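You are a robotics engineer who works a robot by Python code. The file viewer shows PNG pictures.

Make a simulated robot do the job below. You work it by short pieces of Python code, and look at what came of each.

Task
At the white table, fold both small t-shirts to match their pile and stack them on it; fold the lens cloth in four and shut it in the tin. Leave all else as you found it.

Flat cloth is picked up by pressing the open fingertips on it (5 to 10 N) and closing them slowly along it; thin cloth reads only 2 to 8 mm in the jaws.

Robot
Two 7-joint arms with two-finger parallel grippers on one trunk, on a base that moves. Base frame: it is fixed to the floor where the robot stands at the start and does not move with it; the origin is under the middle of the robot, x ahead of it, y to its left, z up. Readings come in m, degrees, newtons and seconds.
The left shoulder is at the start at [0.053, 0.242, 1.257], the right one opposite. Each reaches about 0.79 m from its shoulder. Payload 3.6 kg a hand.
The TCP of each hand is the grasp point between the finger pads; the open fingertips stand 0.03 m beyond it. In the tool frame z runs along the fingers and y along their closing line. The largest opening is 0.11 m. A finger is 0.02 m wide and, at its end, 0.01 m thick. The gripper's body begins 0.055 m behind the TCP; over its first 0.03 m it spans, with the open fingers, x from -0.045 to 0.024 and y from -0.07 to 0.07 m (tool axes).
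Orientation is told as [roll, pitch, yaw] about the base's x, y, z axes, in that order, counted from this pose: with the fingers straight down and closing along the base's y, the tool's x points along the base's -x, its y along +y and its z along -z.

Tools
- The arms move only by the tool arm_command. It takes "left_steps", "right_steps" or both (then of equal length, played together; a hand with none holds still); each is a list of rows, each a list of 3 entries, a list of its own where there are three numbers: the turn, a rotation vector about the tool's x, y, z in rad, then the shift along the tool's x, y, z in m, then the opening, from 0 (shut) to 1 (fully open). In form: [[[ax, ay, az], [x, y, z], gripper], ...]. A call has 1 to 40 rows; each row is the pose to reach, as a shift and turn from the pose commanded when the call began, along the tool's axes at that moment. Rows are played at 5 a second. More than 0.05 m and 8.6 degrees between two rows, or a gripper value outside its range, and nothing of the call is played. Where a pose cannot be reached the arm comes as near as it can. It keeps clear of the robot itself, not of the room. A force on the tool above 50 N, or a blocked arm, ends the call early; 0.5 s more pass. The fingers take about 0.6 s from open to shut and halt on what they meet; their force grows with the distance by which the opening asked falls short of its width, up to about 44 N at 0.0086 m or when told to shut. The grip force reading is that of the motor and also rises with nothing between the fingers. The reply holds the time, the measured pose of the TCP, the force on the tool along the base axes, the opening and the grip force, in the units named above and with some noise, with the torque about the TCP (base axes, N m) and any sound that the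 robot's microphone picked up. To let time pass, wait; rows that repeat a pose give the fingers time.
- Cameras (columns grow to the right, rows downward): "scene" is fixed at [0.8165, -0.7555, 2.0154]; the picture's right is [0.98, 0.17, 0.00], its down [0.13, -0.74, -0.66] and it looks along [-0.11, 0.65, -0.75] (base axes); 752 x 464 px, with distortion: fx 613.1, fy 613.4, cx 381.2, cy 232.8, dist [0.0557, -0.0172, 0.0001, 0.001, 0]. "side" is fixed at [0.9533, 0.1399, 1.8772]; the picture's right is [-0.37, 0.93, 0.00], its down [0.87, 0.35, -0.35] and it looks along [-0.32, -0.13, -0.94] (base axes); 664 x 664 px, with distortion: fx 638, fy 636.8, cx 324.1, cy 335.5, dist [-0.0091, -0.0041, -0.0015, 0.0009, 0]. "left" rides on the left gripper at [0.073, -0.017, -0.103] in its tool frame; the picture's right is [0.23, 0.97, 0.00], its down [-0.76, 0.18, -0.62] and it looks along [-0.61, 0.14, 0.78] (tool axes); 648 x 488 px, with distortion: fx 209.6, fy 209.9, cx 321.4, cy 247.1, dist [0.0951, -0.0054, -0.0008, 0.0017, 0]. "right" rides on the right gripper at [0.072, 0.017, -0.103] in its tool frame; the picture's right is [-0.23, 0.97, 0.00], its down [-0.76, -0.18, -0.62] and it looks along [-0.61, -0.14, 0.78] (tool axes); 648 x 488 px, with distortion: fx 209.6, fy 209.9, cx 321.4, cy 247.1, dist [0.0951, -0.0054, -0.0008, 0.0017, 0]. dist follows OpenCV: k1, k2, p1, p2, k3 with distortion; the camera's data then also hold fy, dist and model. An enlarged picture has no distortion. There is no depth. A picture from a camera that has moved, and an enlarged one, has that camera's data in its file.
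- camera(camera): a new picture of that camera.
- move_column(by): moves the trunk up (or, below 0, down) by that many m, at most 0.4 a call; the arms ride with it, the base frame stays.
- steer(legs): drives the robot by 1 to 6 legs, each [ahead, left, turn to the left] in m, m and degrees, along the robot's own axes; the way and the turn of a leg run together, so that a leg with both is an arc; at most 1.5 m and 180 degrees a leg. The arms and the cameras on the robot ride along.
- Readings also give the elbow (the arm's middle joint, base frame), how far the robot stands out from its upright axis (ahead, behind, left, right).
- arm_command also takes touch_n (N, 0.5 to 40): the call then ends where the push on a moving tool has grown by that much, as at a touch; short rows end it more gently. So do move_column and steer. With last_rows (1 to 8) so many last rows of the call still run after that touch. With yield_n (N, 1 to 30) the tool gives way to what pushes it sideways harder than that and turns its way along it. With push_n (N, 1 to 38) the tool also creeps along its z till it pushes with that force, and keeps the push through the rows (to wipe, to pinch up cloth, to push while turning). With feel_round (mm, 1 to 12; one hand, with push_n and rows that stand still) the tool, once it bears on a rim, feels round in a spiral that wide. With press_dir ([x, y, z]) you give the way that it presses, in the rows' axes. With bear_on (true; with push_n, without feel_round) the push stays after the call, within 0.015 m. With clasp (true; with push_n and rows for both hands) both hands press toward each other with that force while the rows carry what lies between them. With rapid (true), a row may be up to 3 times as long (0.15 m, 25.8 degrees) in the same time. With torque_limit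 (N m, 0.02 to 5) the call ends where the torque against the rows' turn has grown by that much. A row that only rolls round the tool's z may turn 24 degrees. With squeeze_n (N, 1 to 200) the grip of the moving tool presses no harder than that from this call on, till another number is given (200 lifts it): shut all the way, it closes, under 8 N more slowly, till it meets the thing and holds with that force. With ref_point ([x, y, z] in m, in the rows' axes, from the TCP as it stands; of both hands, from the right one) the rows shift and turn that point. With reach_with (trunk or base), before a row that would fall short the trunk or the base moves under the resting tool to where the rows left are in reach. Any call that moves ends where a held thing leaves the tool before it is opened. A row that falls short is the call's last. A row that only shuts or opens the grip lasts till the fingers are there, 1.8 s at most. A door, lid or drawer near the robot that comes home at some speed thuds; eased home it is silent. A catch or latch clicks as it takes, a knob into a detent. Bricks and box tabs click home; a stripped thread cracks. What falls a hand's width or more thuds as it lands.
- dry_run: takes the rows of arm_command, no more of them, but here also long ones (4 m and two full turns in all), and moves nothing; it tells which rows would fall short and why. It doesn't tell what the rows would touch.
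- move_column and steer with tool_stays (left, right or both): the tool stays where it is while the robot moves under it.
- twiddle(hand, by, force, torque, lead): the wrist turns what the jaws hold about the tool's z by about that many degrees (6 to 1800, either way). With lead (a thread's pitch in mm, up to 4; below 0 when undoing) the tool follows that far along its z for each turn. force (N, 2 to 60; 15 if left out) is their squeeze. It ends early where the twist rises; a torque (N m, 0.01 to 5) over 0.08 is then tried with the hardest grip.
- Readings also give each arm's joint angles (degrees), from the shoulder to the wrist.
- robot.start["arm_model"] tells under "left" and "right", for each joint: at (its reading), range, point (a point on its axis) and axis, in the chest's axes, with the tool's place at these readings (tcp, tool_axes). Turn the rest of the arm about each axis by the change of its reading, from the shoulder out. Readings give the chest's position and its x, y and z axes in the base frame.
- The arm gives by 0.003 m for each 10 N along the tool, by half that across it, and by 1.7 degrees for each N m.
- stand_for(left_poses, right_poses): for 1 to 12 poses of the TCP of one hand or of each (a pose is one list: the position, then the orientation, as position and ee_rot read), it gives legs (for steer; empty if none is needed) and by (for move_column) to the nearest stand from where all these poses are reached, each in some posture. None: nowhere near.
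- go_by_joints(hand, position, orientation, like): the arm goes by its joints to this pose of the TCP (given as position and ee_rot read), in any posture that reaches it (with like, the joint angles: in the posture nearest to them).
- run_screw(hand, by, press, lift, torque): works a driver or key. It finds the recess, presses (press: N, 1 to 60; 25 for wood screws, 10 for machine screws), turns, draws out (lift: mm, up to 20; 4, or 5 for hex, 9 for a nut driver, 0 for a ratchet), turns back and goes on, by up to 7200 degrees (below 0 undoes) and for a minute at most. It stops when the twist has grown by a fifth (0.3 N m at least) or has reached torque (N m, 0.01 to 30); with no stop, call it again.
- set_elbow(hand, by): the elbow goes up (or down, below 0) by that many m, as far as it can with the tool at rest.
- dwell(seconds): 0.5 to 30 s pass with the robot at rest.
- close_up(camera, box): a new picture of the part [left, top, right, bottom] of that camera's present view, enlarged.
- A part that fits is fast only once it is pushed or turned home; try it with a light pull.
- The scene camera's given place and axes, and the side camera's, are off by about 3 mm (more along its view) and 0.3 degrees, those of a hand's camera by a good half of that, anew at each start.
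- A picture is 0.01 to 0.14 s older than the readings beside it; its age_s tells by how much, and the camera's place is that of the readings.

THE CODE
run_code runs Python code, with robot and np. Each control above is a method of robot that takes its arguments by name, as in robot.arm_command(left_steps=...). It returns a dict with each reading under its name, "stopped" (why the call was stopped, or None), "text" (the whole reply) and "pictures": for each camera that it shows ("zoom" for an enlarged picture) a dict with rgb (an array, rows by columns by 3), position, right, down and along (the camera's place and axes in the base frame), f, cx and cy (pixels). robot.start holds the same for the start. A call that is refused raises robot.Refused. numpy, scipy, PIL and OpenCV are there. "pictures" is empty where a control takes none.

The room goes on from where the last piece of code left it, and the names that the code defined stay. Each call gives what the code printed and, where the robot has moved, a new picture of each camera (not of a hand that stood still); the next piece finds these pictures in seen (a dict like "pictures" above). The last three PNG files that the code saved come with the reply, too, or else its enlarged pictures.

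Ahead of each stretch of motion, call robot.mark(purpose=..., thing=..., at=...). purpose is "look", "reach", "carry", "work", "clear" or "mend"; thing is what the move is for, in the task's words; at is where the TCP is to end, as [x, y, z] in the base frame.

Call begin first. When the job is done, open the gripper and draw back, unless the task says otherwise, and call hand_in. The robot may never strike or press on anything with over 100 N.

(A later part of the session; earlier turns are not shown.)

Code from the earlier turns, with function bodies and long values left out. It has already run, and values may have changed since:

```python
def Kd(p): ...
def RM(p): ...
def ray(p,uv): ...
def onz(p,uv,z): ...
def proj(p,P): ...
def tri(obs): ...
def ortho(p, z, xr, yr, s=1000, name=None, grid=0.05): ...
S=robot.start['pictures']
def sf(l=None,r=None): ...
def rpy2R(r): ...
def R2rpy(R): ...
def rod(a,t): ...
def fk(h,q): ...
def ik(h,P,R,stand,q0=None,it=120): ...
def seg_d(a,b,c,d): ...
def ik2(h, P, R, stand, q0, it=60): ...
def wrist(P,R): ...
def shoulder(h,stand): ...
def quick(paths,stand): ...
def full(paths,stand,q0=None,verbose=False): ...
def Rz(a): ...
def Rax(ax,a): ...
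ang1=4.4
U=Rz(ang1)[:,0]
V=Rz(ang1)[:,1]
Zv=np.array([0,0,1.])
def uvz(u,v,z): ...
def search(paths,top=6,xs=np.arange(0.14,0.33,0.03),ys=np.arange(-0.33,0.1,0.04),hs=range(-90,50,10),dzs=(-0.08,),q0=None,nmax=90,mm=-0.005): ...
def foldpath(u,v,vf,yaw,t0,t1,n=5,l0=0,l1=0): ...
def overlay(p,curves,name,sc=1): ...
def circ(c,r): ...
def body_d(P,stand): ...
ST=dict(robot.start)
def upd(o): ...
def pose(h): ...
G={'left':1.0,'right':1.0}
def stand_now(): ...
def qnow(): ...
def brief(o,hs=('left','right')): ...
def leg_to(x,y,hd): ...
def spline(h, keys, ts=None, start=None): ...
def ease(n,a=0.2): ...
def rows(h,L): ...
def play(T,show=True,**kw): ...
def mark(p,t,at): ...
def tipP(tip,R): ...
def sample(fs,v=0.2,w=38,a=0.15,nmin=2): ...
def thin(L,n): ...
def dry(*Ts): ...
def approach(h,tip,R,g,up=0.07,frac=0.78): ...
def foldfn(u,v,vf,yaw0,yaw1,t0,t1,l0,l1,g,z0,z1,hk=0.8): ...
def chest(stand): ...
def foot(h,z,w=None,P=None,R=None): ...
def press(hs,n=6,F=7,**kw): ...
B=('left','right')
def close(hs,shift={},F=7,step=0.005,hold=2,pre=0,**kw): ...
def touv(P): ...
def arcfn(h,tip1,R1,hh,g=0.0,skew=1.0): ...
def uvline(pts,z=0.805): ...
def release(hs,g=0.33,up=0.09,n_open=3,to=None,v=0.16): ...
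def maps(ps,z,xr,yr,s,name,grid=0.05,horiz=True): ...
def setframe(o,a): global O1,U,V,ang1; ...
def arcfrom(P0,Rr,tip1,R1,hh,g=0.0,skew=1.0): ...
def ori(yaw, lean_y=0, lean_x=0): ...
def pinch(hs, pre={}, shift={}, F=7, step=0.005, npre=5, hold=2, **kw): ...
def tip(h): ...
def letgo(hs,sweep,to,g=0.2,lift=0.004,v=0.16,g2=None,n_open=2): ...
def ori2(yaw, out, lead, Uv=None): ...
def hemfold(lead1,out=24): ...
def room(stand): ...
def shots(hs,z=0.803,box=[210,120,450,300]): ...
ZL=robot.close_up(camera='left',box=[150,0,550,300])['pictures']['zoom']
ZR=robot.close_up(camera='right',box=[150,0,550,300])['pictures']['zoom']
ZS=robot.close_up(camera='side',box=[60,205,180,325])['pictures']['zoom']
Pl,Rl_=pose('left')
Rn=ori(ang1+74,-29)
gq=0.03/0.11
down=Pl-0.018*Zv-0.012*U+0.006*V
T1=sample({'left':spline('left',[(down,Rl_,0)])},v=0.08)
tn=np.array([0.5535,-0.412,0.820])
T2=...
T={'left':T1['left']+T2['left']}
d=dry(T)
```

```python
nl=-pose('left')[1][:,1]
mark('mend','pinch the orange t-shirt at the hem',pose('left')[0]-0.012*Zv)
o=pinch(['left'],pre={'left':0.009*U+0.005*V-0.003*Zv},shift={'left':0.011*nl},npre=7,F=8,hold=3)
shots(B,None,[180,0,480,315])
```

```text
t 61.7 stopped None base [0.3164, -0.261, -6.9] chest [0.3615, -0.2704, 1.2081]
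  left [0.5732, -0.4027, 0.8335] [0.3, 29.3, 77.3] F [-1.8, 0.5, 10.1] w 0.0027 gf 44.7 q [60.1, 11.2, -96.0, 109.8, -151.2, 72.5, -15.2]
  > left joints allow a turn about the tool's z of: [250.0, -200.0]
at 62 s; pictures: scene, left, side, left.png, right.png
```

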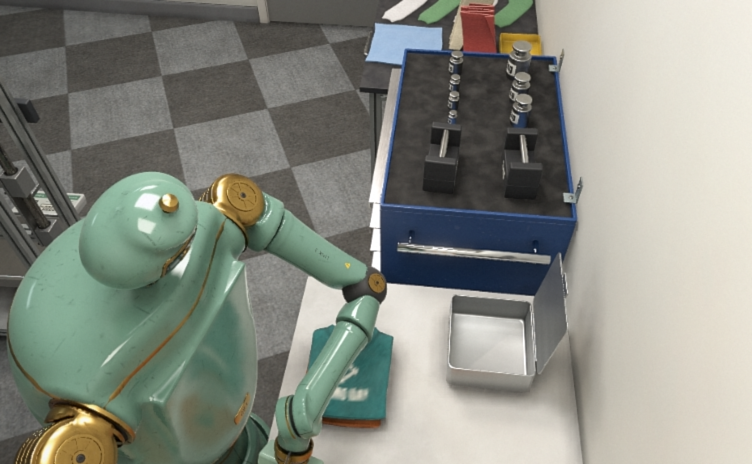

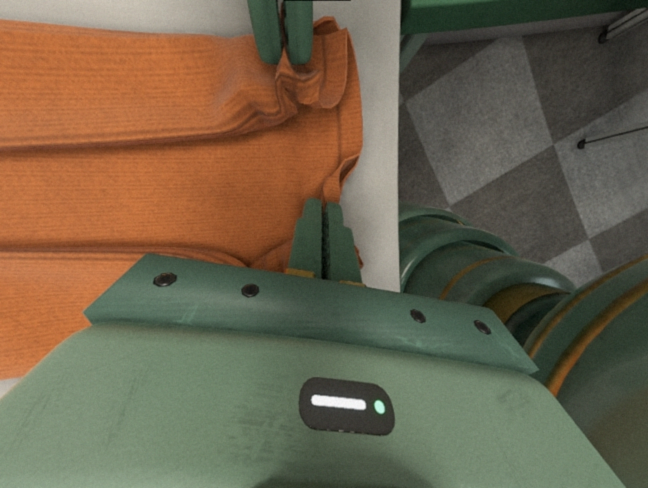

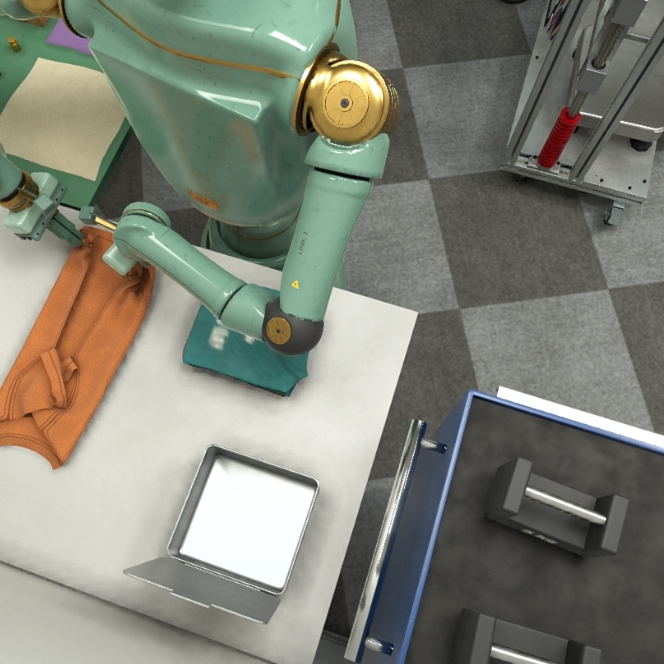

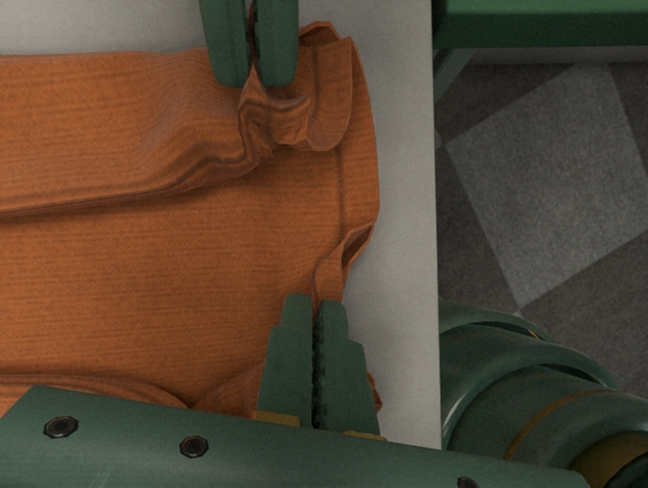

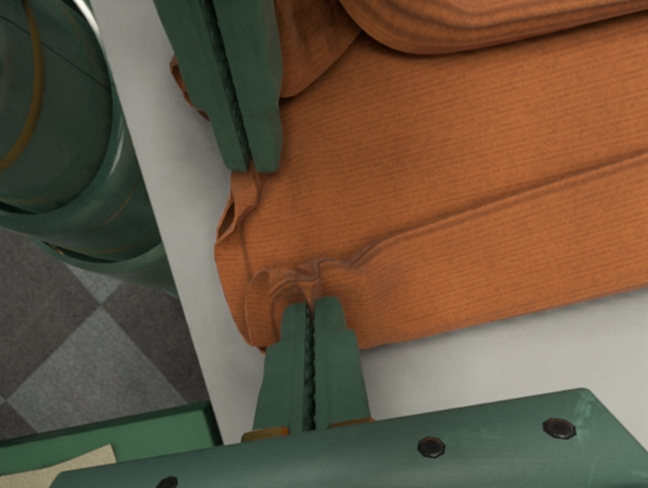

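```python
vl=touv(tip('left'))[1];vr=touv(tip('right'))[1];print(touv(tip('left')),touv(tip('right')))
for lead in (16,10,5):
    fl=arcfrom(*pose('left'),uvz(0.388,vl+0.005,0.840),ori2(ang1+100,29,lead),0.135);fr=arcfrom(*pose('right'),uvz(0.388,vr+0.003,0.838),ori2(ang1-90,25,-4),0.122)
    TF=sample({'left':fl,'right':fr},v=0.15);d=dry(TF)
    if 'every row' in d['text']:break
if 'every row' in d['text']:
    mark('work','fold the orange t-shirt in half',fl(1)[0]);o=play(TF)
    z=robot.close_up(camera='side',box=[0,260,230,490])['pictures']['zoom']
    ln=[(uvline([(0.215,-0.1),(0.215,0.1)]),'blue')];overlay(z,ln,'a.png')
```

```text
[0.034  0.0213] [ 0.0503 -0.0612]
dry [18] : left hand would fall short: row 16, 17, 18 (row 16: the arm is stretched; short by 0.006 m and 0.0 degrees; the last pose is in reach with the trunk moved by -0.15 m; with reach_with the robot looks for a place from which the rows are in reach)
dry [18] : left hand would fall short: row 18 (row 18: the arm is stretched; short by 0.007 m and 0.0 degrees; the last pose is in reach with the trunk moved by -0.1 m; with reach_with the robot looks for a place from which the rows are in reach)
dry [18] : every row is in reach
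t 66.4 stopped None base [0.3164, -0.261, -6.9] chest [0.3624, -0.2707, 1.208]
  left [0.9233, -0.3787, 0.8644] [5.5, 28.1, 105.4] F [0.0, -0.5, 0.2] w 0.0025 gf 43.9 q [75.3, -4.4, -75.2, 31.6, -112.5, 70.7, -61.2]
  right [0.9263, -0.4906, 0.8648] [4.1, 24.9, -85.3] F [0.0, 0.5, 0.6] w 0.002 gf 43.7 q [77.1, 14.0, -75.2, 32.0, -108.4, 86.5, -114.9]
  > left joints allow a turn about the tool's z of: [110.0, -240.0]
  > right joints allow a turn about the tool's z of: [290.0, -60.0]
at 66 s; pictures: scene, right, left, side, a.png
```

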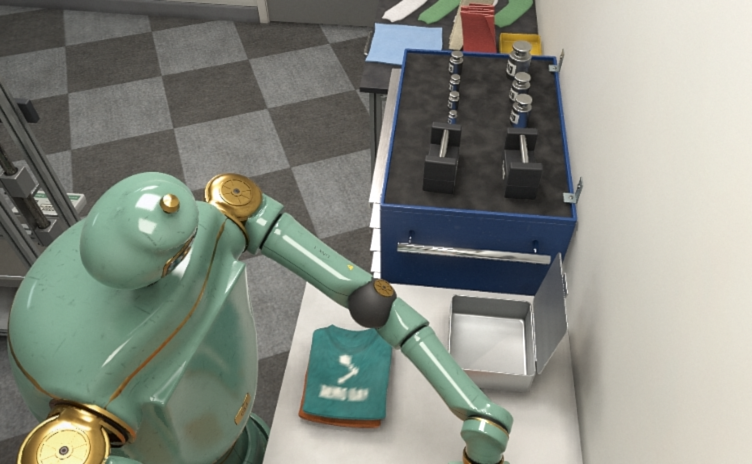

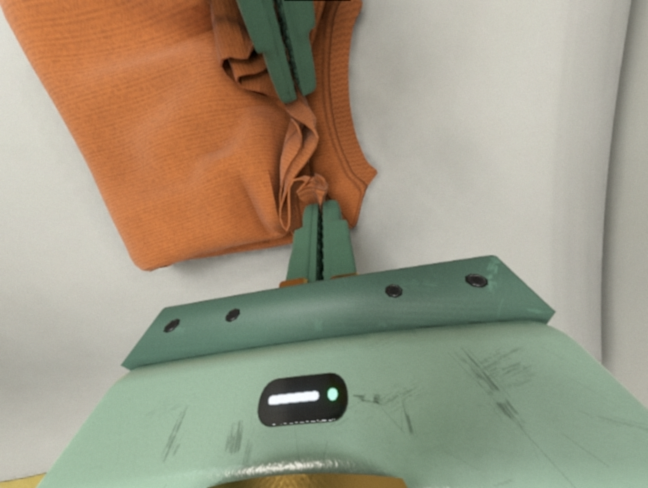

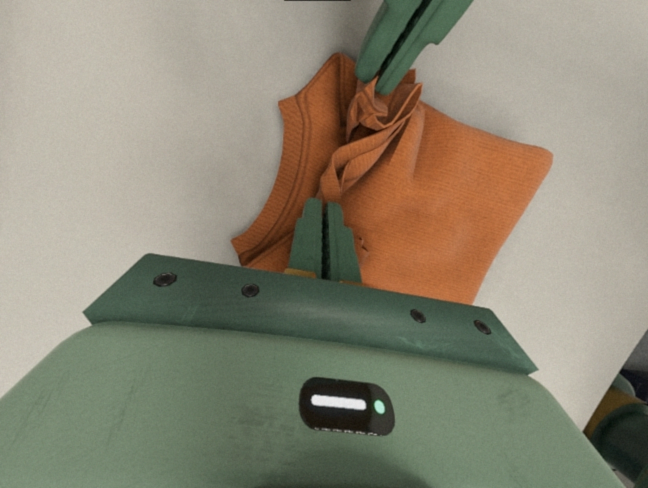

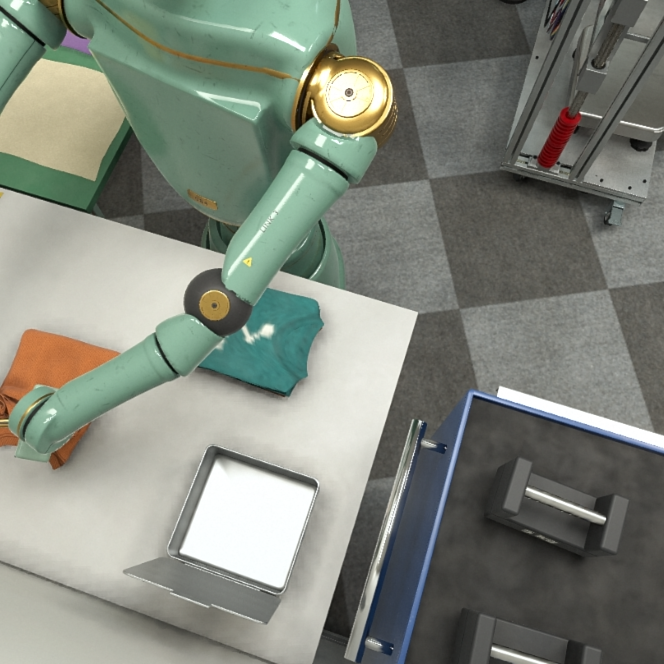

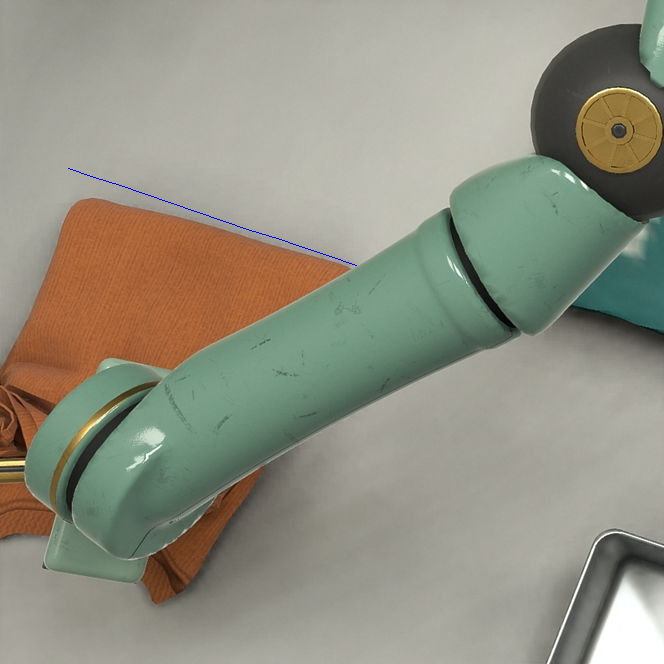

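```python
T={};fs={}
for h,yw,out,ld in(('left',100,29,-8),('right',-90,25,-16)):
    P,R=pose(h);t0=tip(h);g=0.22
    T[h]=[(P,R,g/2),(P+0.001*Zv,R,g),(P+0.002*Zv,R,g)];G[h]=g
    R1=ori2(ang1+yw,out,ld);sg=1 if h=='left' else -1
    R2=ori2(ang1+sg*90,24,-5)
    fs[h]=spline(h,[(tipP(t0+0.028*U+0.004*Zv,R1),R1,g),(tipP(t0+0.015*U+0.05*Zv+sg*0.01*V,R1),R1,g),(tipP(t0-0.13*U+0.075*Zv+sg*0.035*V,R2),R2,0.38)],[0.25,0.5,1],start=(P+0.002*Zv,R));G[h]=0
T2=sample(fs,v=0.16,a=0.25);T={h:T[h]+T2[h] for h in B}
d=dry(T)
if 'every row' in d['text']:
    mark('clear','orange t-shirt',T['left'][-1][0]);o=play(T)
    z=robot.close_up(camera='side',box=[0,260,230,490])['pictures']['zoom']
    L=robot.camera(camera='left')['pictures']['left'];Rr=robot.camera(camera='right')['pictures']['right']
    maps([z,L,Rr],0.812,(0.7,1.02),(-0.58,-0.26),1800,'m.png')
```

```text
dry [13] : every row is in reach
t 70.0 stopped None base [0.3164, -0.261, -6.9] chest [0.3623, -0.2706, 1.2083]
  left [0.7891, -0.3533, 0.9404] [-5.7, 23.6, 90.8] F [0.3, -0.4, 0.0] w 0.0428 gf 0.0 q [79.5, 18.7, -84.4, 96.3, -133.2, 79.9, -26.8]
  right [0.7972, -0.5311, 0.9395] [5.7, 23.7, -84.8] F [0.3, 0.3, 0.3] w 0.0407 gf 0.0 q [74.6, 49.5, -74.5, 94.2, -111.7, 85.5, -85.8]
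  > left joints allow a turn about the tool's z of: [160.0, -220.0]
  > right joints allow a turn about the tool's z of: [280.0, -80.0]
at 70 s; pictures: scene, right, left, side, m.png
```

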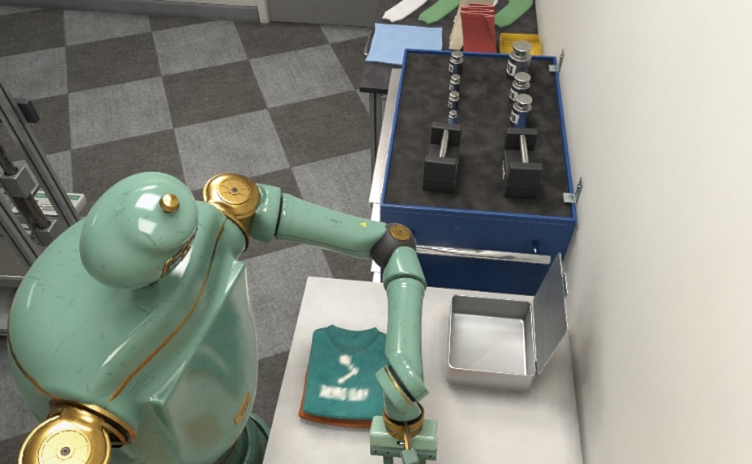

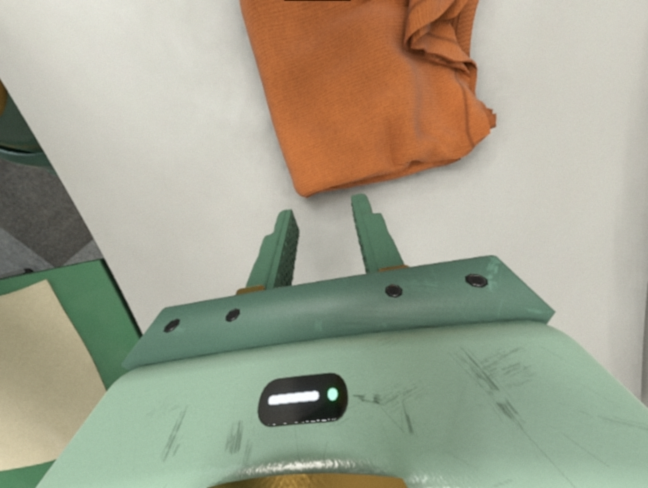

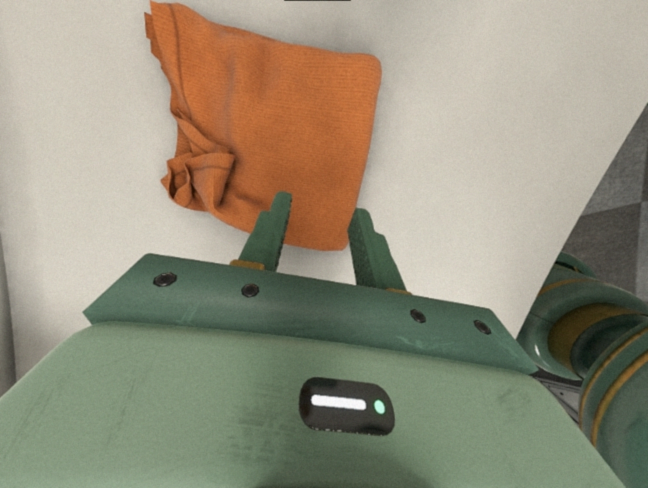

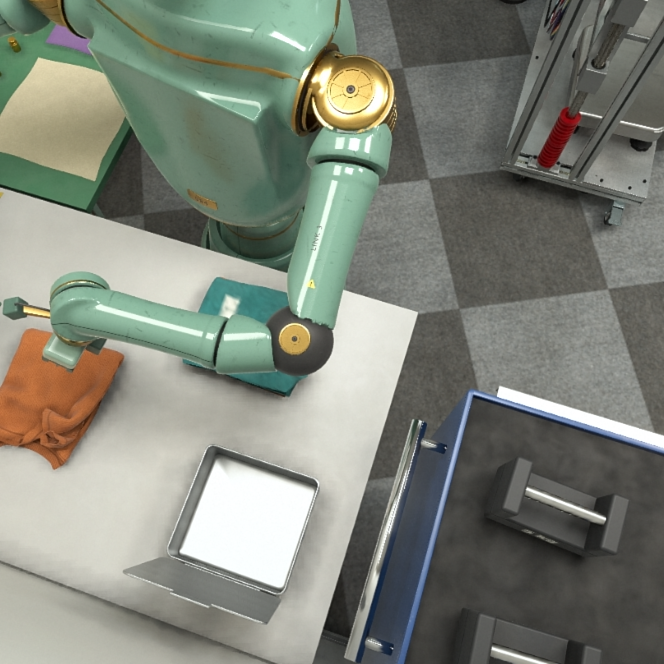

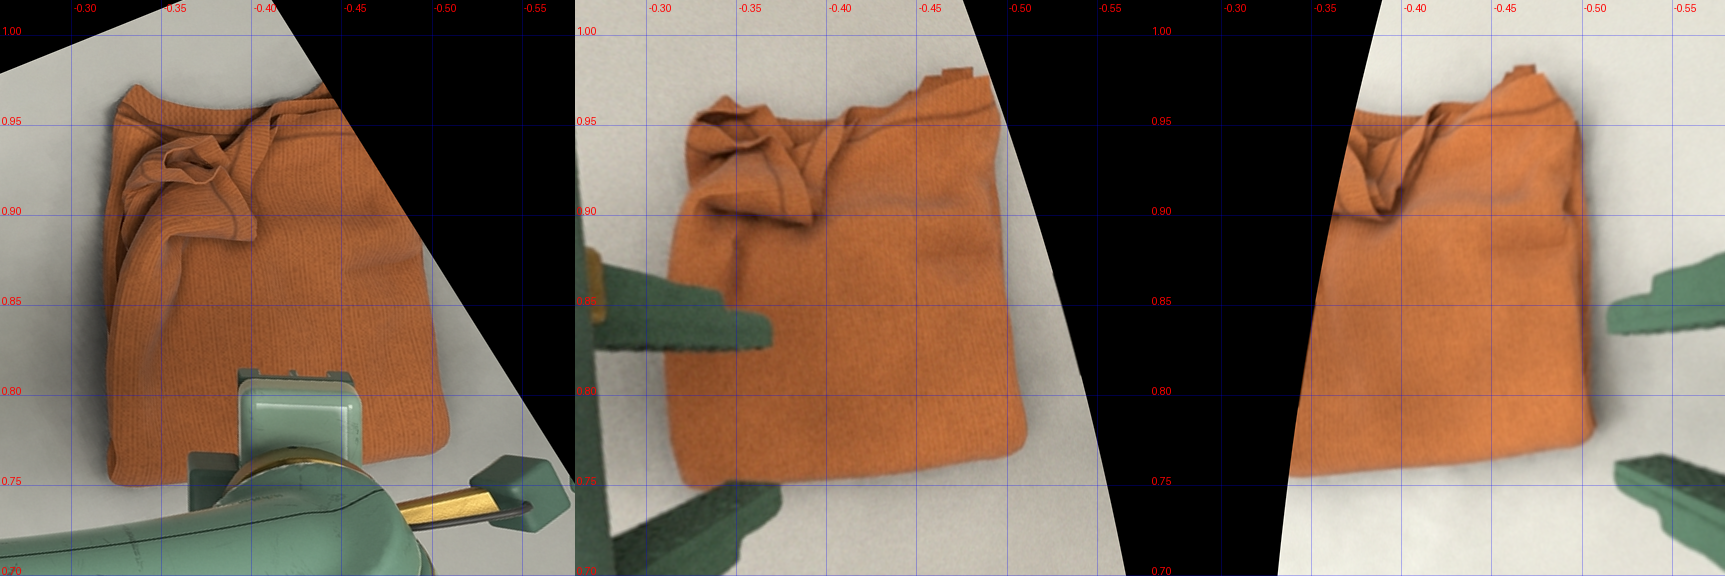

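```python
print(stand_now(),pose('left')[0],pose('right')[0],G)
PA=np.array([0.622,-0.010,0]);PF=np.array([0.645,-0.227,0]);DP=(PA-PF)/np.linalg.norm(PA-PF);angP=np.degrees(np.arctan2(DP[1],DP[0]));print(angP)
def pair(c,d_ang,sep,lead,out=24):
    # c: middle of the two fingertips; d_ang: closing direction (left hand lies to its left); lead: wrists lean along that direction
    D=Rz(d_ang)[:,0];Lf=Rz(d_ang)[:,1];o={}
    for h,sg in(('left',1),('right',-1)):
        R=ori2(d_ang+sg*90,out,lead,D);o[h]=(tipP(np.array(c)+sg*sep/2*Lf,R),R)
    return o
def layfn(A,D,L,z0,zend,lead0,lead1,sep,s0=0.0,out=24):
    # free end lands at A, the hands travel along D
    ang=np.degrees(np.arctan2(D[1],D[0]))
    def f(s):
        t=s0+(1-s0)*s;ph=np.pi/2*t
        c=A+D*L*(0.6*np.sin(ph)+0.4*t)+Zv*(z0+(zend-z0)*t+L*(0.6*np.cos(ph)+0.4*(1-t)))
        return pair(c,ang,sep,lead0+(lead1-lead0)*s,out)
    return f
for l0,l1,out in((0,25,22),(10,35,22),(15,35,18)):
    f=layfn(PA,-DP,0.20,0.835,0.858,l0,l1,0.135,0.12,out)
    PP={h:[f(s)[h] for s in np.linspace(0,1,4)] for h in B}
    print(l0,l1,out);c=search(PP,dzs=(-0.05,),xs=np.arange(0.10,0.35,0.03),ys=np.arange(-0.2,0.3,0.04),hs=range(-90,1,10),q0=qnow(),mm=-0.04,top=5,nmax=120)
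```

```text
(0.3164, -0.261, -6.9, np.float64(-0.05010000000000003)) [ 0.7891 -0.3533  0.9404] [ 0.7972 -0.5311  0.9395] {'left': 0.38, 'right': 0.38}
96.0502358228988
0 25 22
216 candidates
-0.0 0.0 [  0.19   0.04 -50.    -0.05] (0.0001, 5.0, 0.202)
-0.01 0.01 [  0.19   0.08 -60.    -0.05] (0.0019, 1.7, 0.202)
-0.012 -0.012 [  0.19  -0.08 -30.    -0.05] (0.0001, 2.5, 0.189)
-0.031 -0.013 [  0.19   0.   -40.    -0.05] (0.0037, 7.7, 0.202)
-0.079 -0.007 [  0.16  -0.04 -40.    -0.05] (0.0144, 1.7, 0.202)
10 35 22
177 candidates
-0.001 -0.001 [  0.19   0.   -50.    -0.05] (0.0001, 3.9, 0.202)
-0.011 -0.009 [  0.19  -0.12 -30.    -0.05] (0.0004, 1.7, 0.184)
-0.02 -0.019 [  0.22   0.   -50.    -0.05] (0.0002, 6.5, 0.197)
-0.034 0.01 [  0.19   0.04 -60.    -0.05] (0.0066, 1.7, 0.202)
-0.036 -0.014 [  0.19  -0.04 -40.    -0.05] (0.0044, 1.7, 0.202)
15 35 18
192 candidates
0.005 0.007 [  0.19   0.   -50.    -0.05] (0.0003, 4.7, 0.191)
0.005 0.005 [  0.19  -0.12 -30.    -0.05] (0.0001, 4.2, 0.191)
0.003 0.004 [  0.22   0.   -50.    -0.05] (0.0001, 7.7, 0.191)
-0.002 0.008 [  0.19  -0.08 -40.    -0.05] (0.0002, 1.7, 0.191)
-0.006 -0.005 [  0.22  -0.04 -40.    -0.05] (0.0002, 10.3, 0.191)
at 70 s; pictures: none, as the robot has not moved
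```

```python
aF=6.3;DF=Rz(aF)[:,0];LF=Rz(aF)[:,1]
cF=np.array([0.7595,-0.415,0.0])+0.013*DF
hv=pair(cF+0.832*Zv,aF,0.142,0,22);g=0.042/0.11
T=sample({h:spline(h,[(hv[h][0]+0.03*Zv,hv[h][1],g),(hv[h][0],hv[h][1],g)],[0.7,1]) for h in B},v=0.16)
d=dry(T)
if 'every row' in d['text']:
    mark('reach','folded orange t-shirt',hv['left'][0]);o=play(T);shots(B,0.81)
```

```text
dry [4] : every row is in reach
t 71.3 stopped None base [0.3164, -0.261, -6.9] chest [0.3621, -0.2707, 1.2084]
  left [0.7631, -0.3316, 0.8594] [0.3, 22.1, 96.3] F [0.2, -0.4, 0.2] w 0.0428 gf 0.0 q [70.6, 20.9, -87.2, 95.3, -135.3, 74.8, -23.5]
  right [0.7817, -0.4955, 0.8596] [0.0, 22.0, -83.5] F [-0.1, -0.3, 0.9] w 0.0407 gf 0.1 q [69.3, 41.9, -79.5, 88.4, -114.7, 82.5, -85.7]
  > left joints allow a turn about the tool's z of: [170.0, -220.0]
  > right joints allow a turn about the tool's z of: [280.0, -90.0]
at 71 s; pictures: scene, right, left, side, left.png, right.png
```

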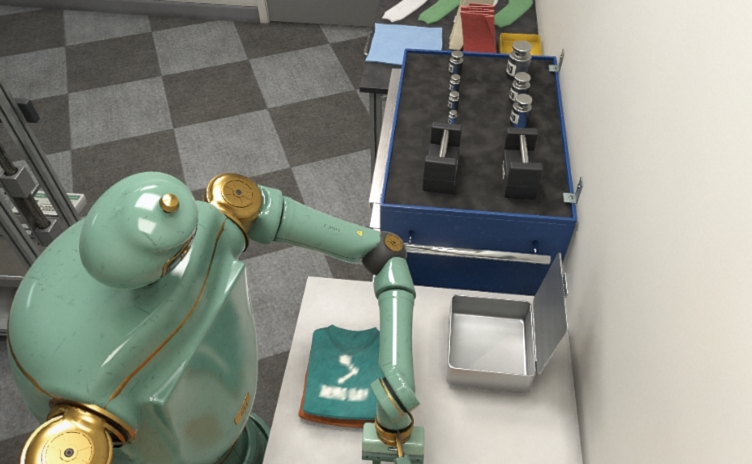

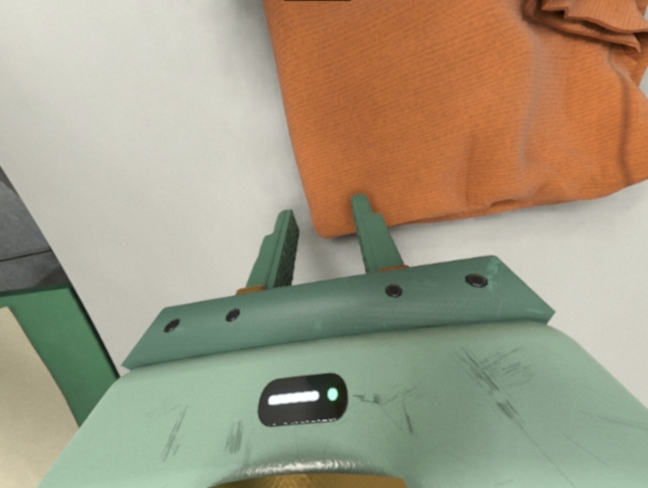

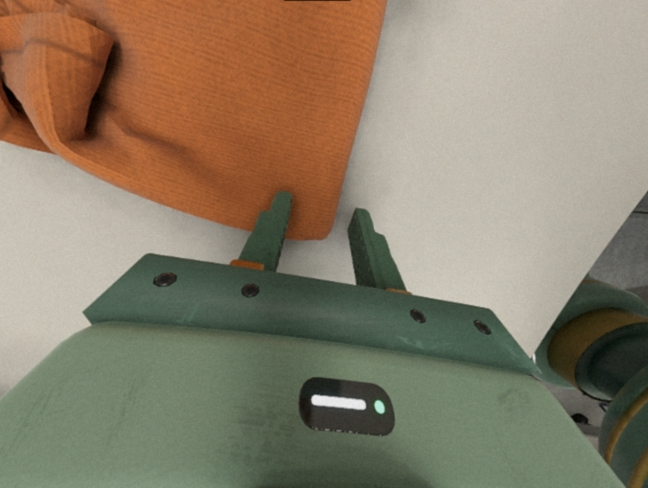

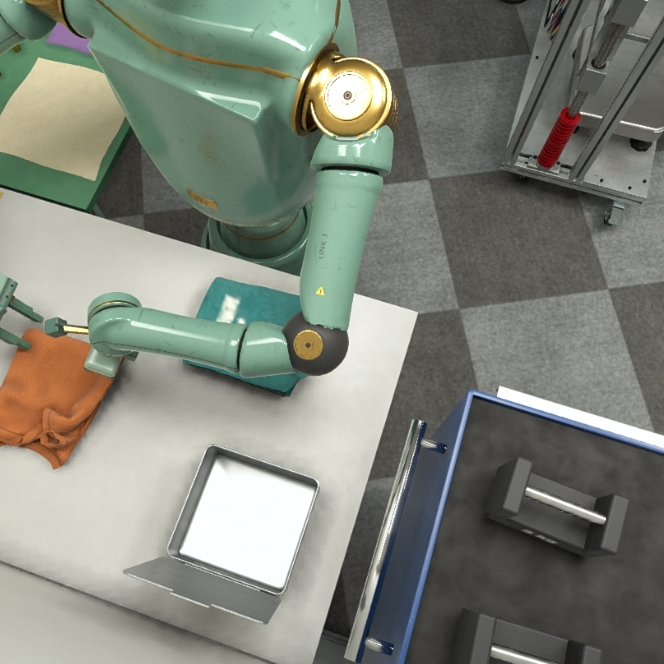

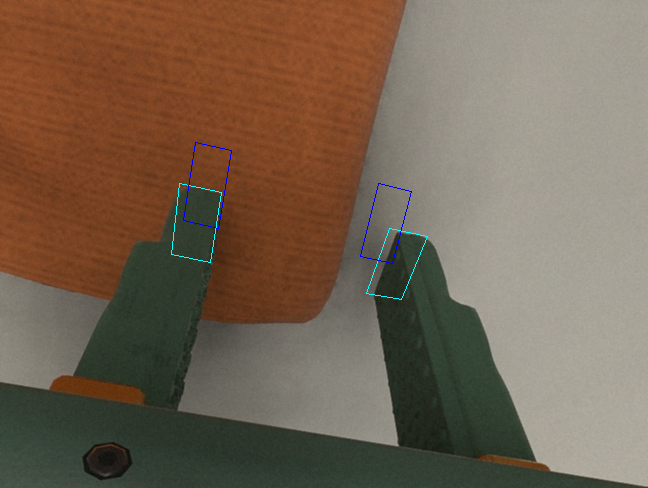

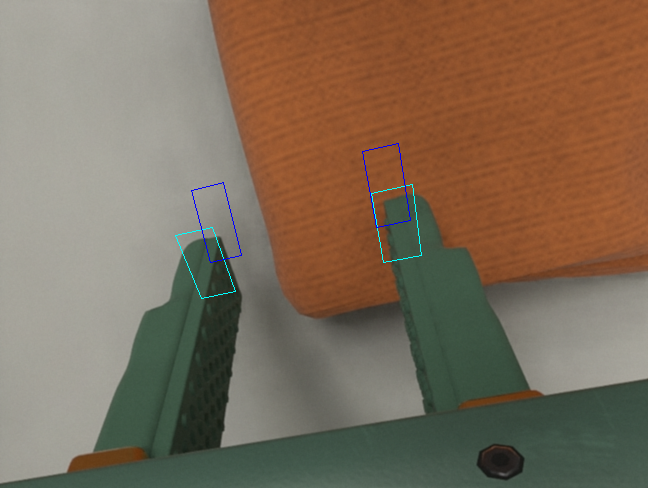

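```python
mark('work','pinch the folded orange t-shirt',pose('left')[0]-0.022*Zv)
o=pinch(B,pre={'left':-0.009*Zv+0.002*LF-0.002*DF,'right':-0.011*Zv-0.002*LF+0.001*DF},shift={'left':0.013*DF,'right':0.013*DF},npre=8,F=8,hold=3)
shots(B,None,[180,60,480,285])
```

```text
t 75.7 stopped None base [0.3164, -0.261, -6.9] chest [0.3609, -0.2704, 1.2086]
  left [0.773, -0.3345, 0.8417] [0.0, 22.3, 96.2] F [-2.3, -0.8, 9.7] w 0.0074 gf 13.8 q [69.1, 19.4, -87.4, 90.5, -134.5, 72.1, -25.8]
  right [0.794, -0.4898, 0.8368] [0.2, 22.1, -83.4] F [-2.0, -0.1, 7.8] w 0.0083 gf 18.5 q [67.9, 38.1, -79.9, 81.9, -114.3, 80.4, -88.2]
  > left joints allow a turn about the tool's z of: [160.0, -220.0]
  > right joints allow a turn about the tool's z of: [280.0, -80.0]
at 76 s; pictures: scene, right, left, side, left.png, right.png
```

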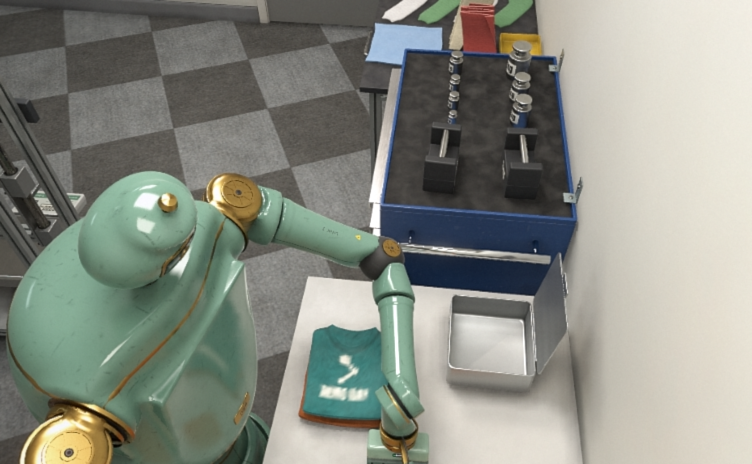

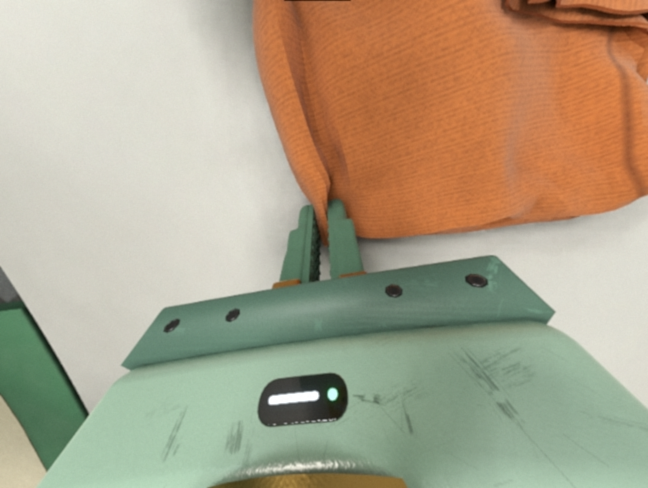

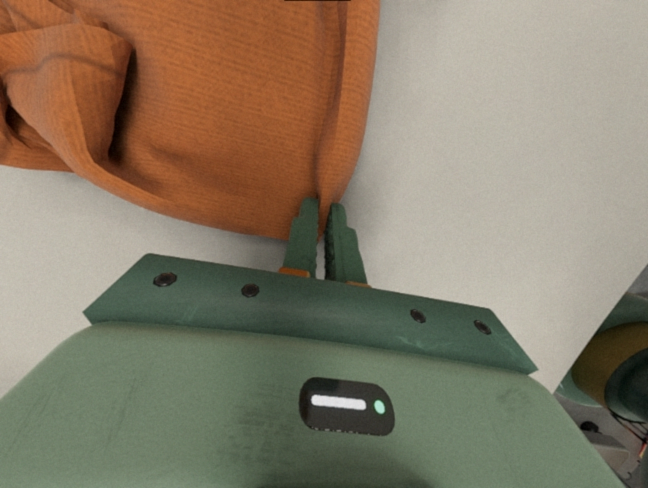

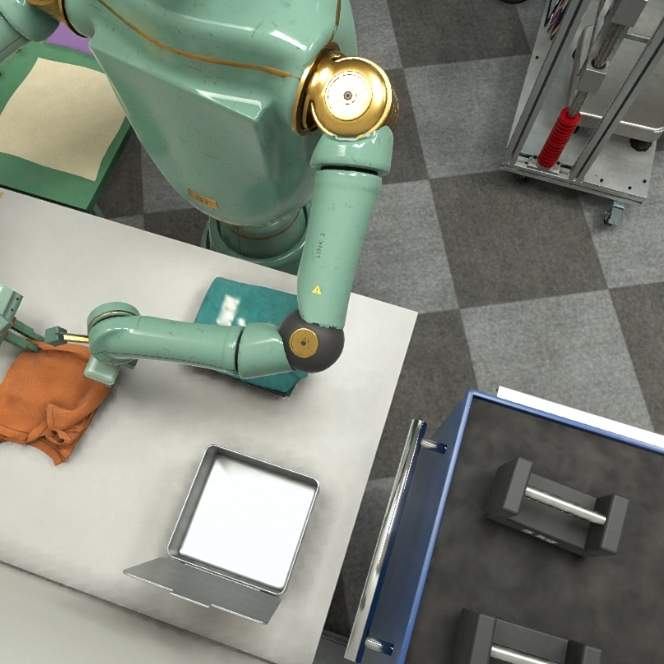

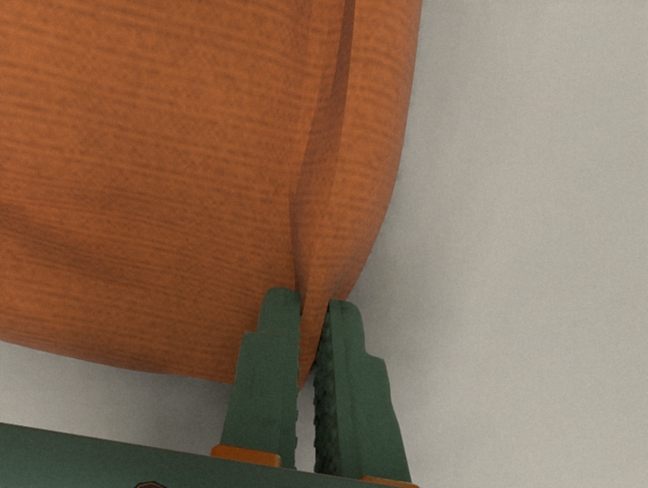

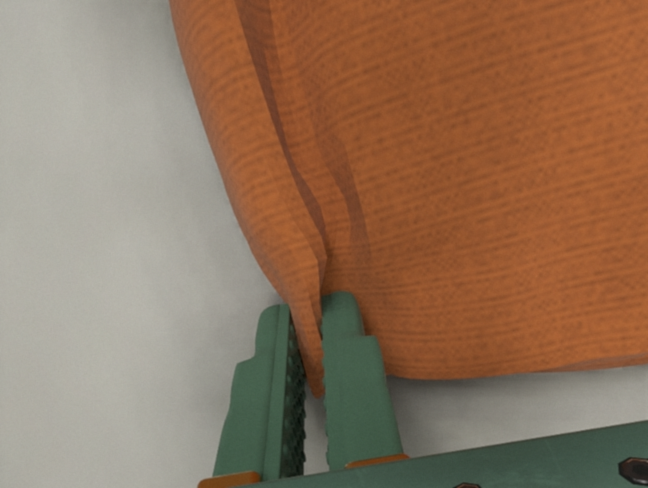

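```python
def mid(): return (tip('left')+tip('right'))/2
sep=float(np.linalg.norm((tip('left')-tip('right'))[:2]));d_=tip('left')-tip('right');a0=np.degrees(np.arctan2(d_[1],d_[0]))-90;print(sep,a0,mid())
def to_now(P,st):
    # a place that will be at P once the base is at st
    x,y,hd=ST['robot x, y, heading'];return np.array([x,y,0])+Rz(hd-st[2])@(np.array(P)-[st[0],st[1],0])
stL=(0.21,0.0,-50)
cS=PA-DP*0.02+Zv*1.085
cN=to_now(cS,stL);aN=angP-180+(ST['robot x, y, heading'][2]-stL[2]);print(cN,aN)
c0=mid()
keys=[pair(c0+0.035*DF+0.08*Zv,a0,sep,0,22),pair(c0+0.075*DF+0.2*Zv,a0,sep,0,21),pair(np.array([0.81,-0.34,1.09]),a0-10,sep,3,20),pair(np.array([0.73,-0.16,1.09]),(a0+aN)/2-7,sep,8,20),pair(cN,aN,sep,12,20)]
ts=[0.12,0.28,0.45,0.72,1]
T=sample({h:spline(h,[k[h]+(0,) for k in keys],ts) for h in B},v=0.17,w=30)
print(len(T['left']),[round(float(np.linalg.norm((a[0]+.03*a[1][:,2])-(b[0]+.03*b[1][:,2]))),3) for a,b in zip(T['left'],T['right'])])
d=dry(T)
```

```text
0.13405249098281613 7.965833881109518 [ 0.7835 -0.4122  0.8115]
[0.6392 0.0001 1.085 ] -40.8497641771012
26 [0.134, 0.134, 0.134, 0.134, 0.134, 0.134, 0.134, 0.134, 0.134, 0.134, 0.134, 0.134, 0.134, 0.134, 0.133, 0.133, 0.134, 0.134, 0.134, 0.135, 0.135, 0.135, 0.135, 0.134, 0.134, 0.134]
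dry [26] : every row is in reach
at 76 s; pictures: scene, side
```

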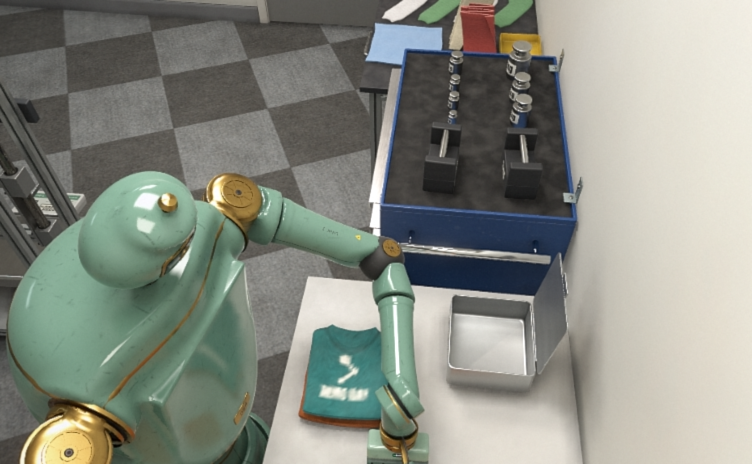

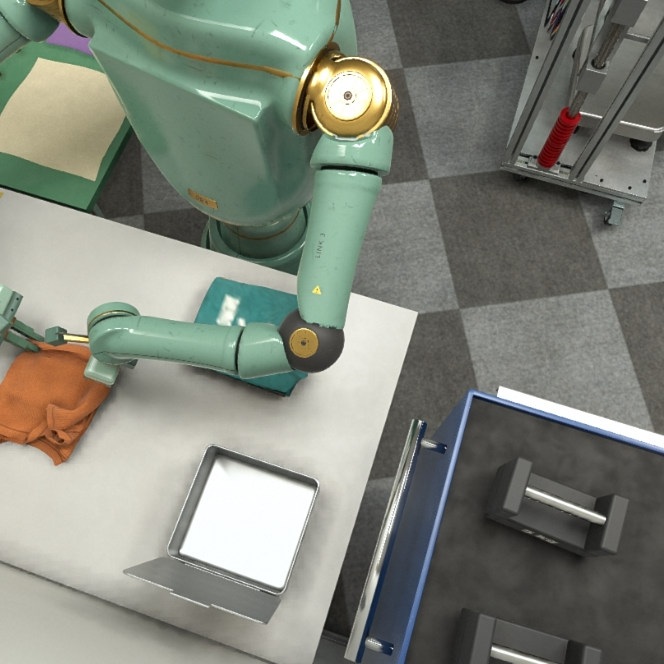

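```python
mark('carry','folded orange t-shirt',T['left'][-1][0]);o=play(T)
print(ST['left_elbow'],ST['right_elbow'])
a=robot.close_up(camera='scene',box=[220,130,480,400]);b=robot.close_up(camera='side',box=[140,170,440,470])
```

```text
t 81.3 stopped None base [0.3164, -0.261, -6.9] chest [0.3623, -0.2702, 1.209]
  left [0.6958, 0.0539, 1.1105] [12.9, 19.5, 53.8] F [-0.1, -0.6, -0.1] w 0.0067 gf 10.5 q [116.1, 76.8, -96.4, 112.7, -114.0, 140.4, -134.2]
  right [0.5959, -0.061, 1.1091] [-12.8, 19.5, -135.4] F [0.3, 0.3, 0.4] w 0.0077 gf 15.2 q [95.5, -21.7, -74.8, 95.1, -134.7, 103.8, 29.2]
  > left joints allow a turn about the tool's z of: [40.0, -320.0]
  > right joints allow a turn about the tool's z of: [150.0, -210.0]
[0.539, 0.251, 1.2351] [0.647, -0.4048, 1.2051]
at 81 s; pictures: scene, right, left, side, 139_zoom.png, 140_zoom.png
```

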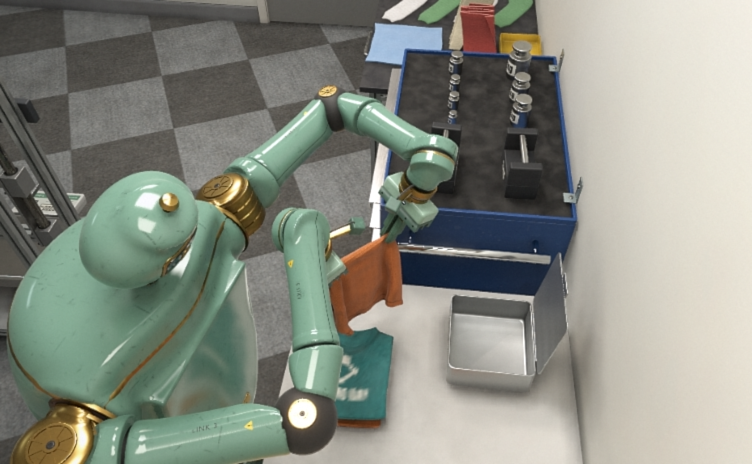

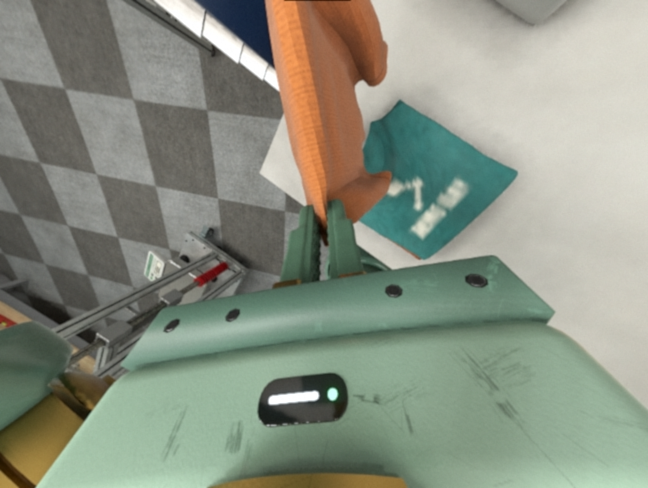

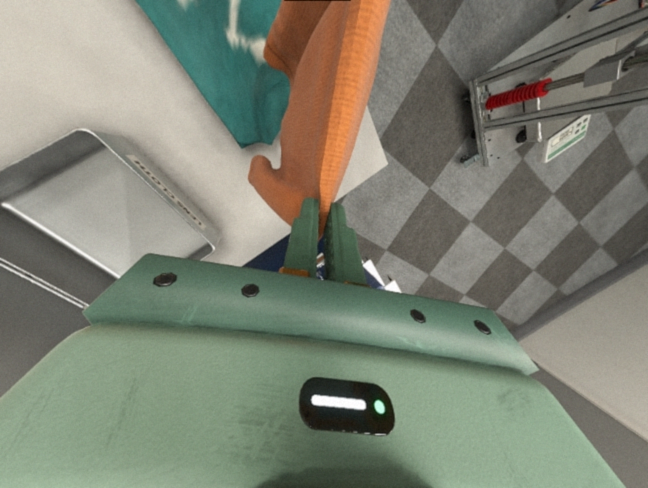

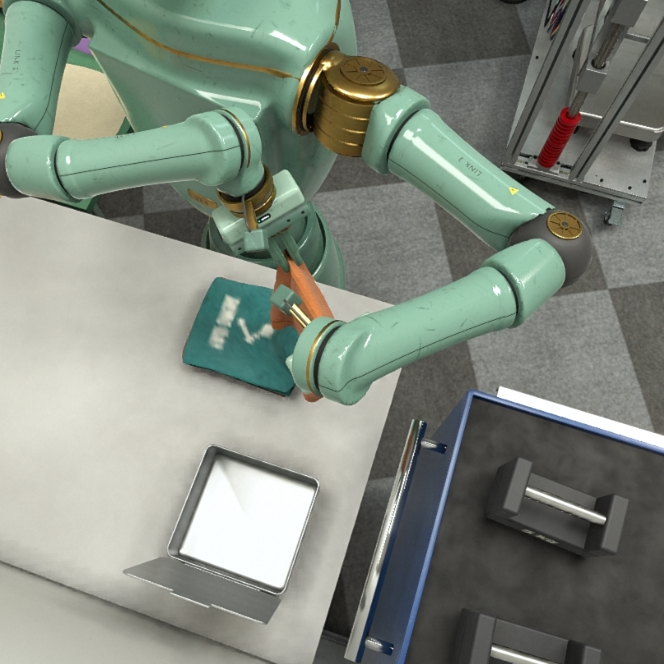

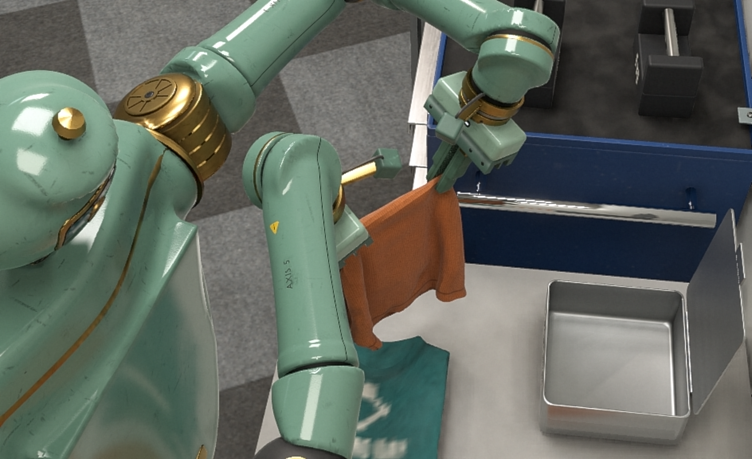

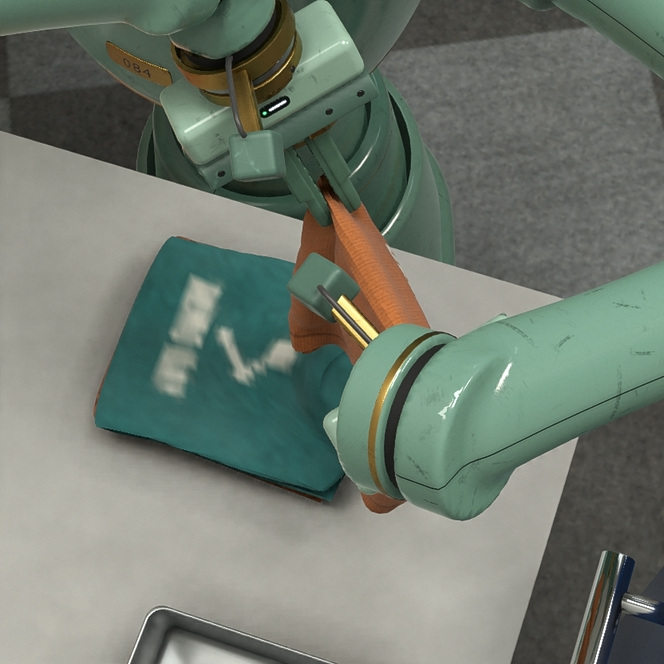

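```python
print('cab corner',tri([(S['scene'],(382,205)),(S['side'],(472,392))]))
print('weight top',tri([(S['scene'],(425,159)),(S['side'],(519,459))]))
print('trolley',onz(S['side'],(502,166),0.1),onz(S['side'],(643,202),0.1))
for n,a,b in [('tin NR',(283,60),(204,360)),('tin NL',(612,165),(213,158)),('tin FL',(510,505),(436,178)),('tin FR',(163,388),(446,386)),('lid R',(27,441),(541,255)),('lid L',(458,598),(520,38)),('tab R',(168,505),(540,153)),('tab L',(284,549),(535,94))]:
    print(n,tri([(T1,a) if isinstance(T1,dict) and 'rgb' in T1 else (robot.close_up(camera='side',box=[115,425,335,645])['pictures']['zoom'],a),(T2,b) if isinstance(T2,dict) and 'rgb' in T2 else (robot.close_up(camera='scene',box=[430,240,590,400])['pictures']['zoom'],b)]))
```

```text
cab corner (array([0.641 , 0.2483, 0.9662]), [0.0014, 0.0014])
weight top (array([0.7326, 0.32  , 1.0609]), [0.0018, 0.0018])
trolley [-0.4348  0.2129  0.1   ] [-0.4726  0.6747  0.1   ]
tin NR (array([ 0.8463, -0.0997,  0.8774]), [0.0006, 0.0006])
tin NL (array([0.8336, 0.0811, 0.8765]), [0.0012, 0.0012])
tin FL (array([1.0058, 0.0958, 0.8716]), [0.0037, 0.0037])
tin FR (array([ 1.0183, -0.0862,  0.8701]), [0.0011, 0.0011])
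lid R (array([ 1.0454, -0.0874,  1.0516]), [0.0008, 0.0008])
lid L (array([1.0349, 0.098 , 1.0468]), [0.002, 0.002])
tab R (array([ 1.043 , -0.0197,  1.0695]), [0.0002, 0.0002])
tab L (array([1.0405, 0.0294, 1.0698]), [0.0004, 0.0004])
at 82 s; pictures: 155_zoom.png, 156_zoom.png, 157_zoom.png
```

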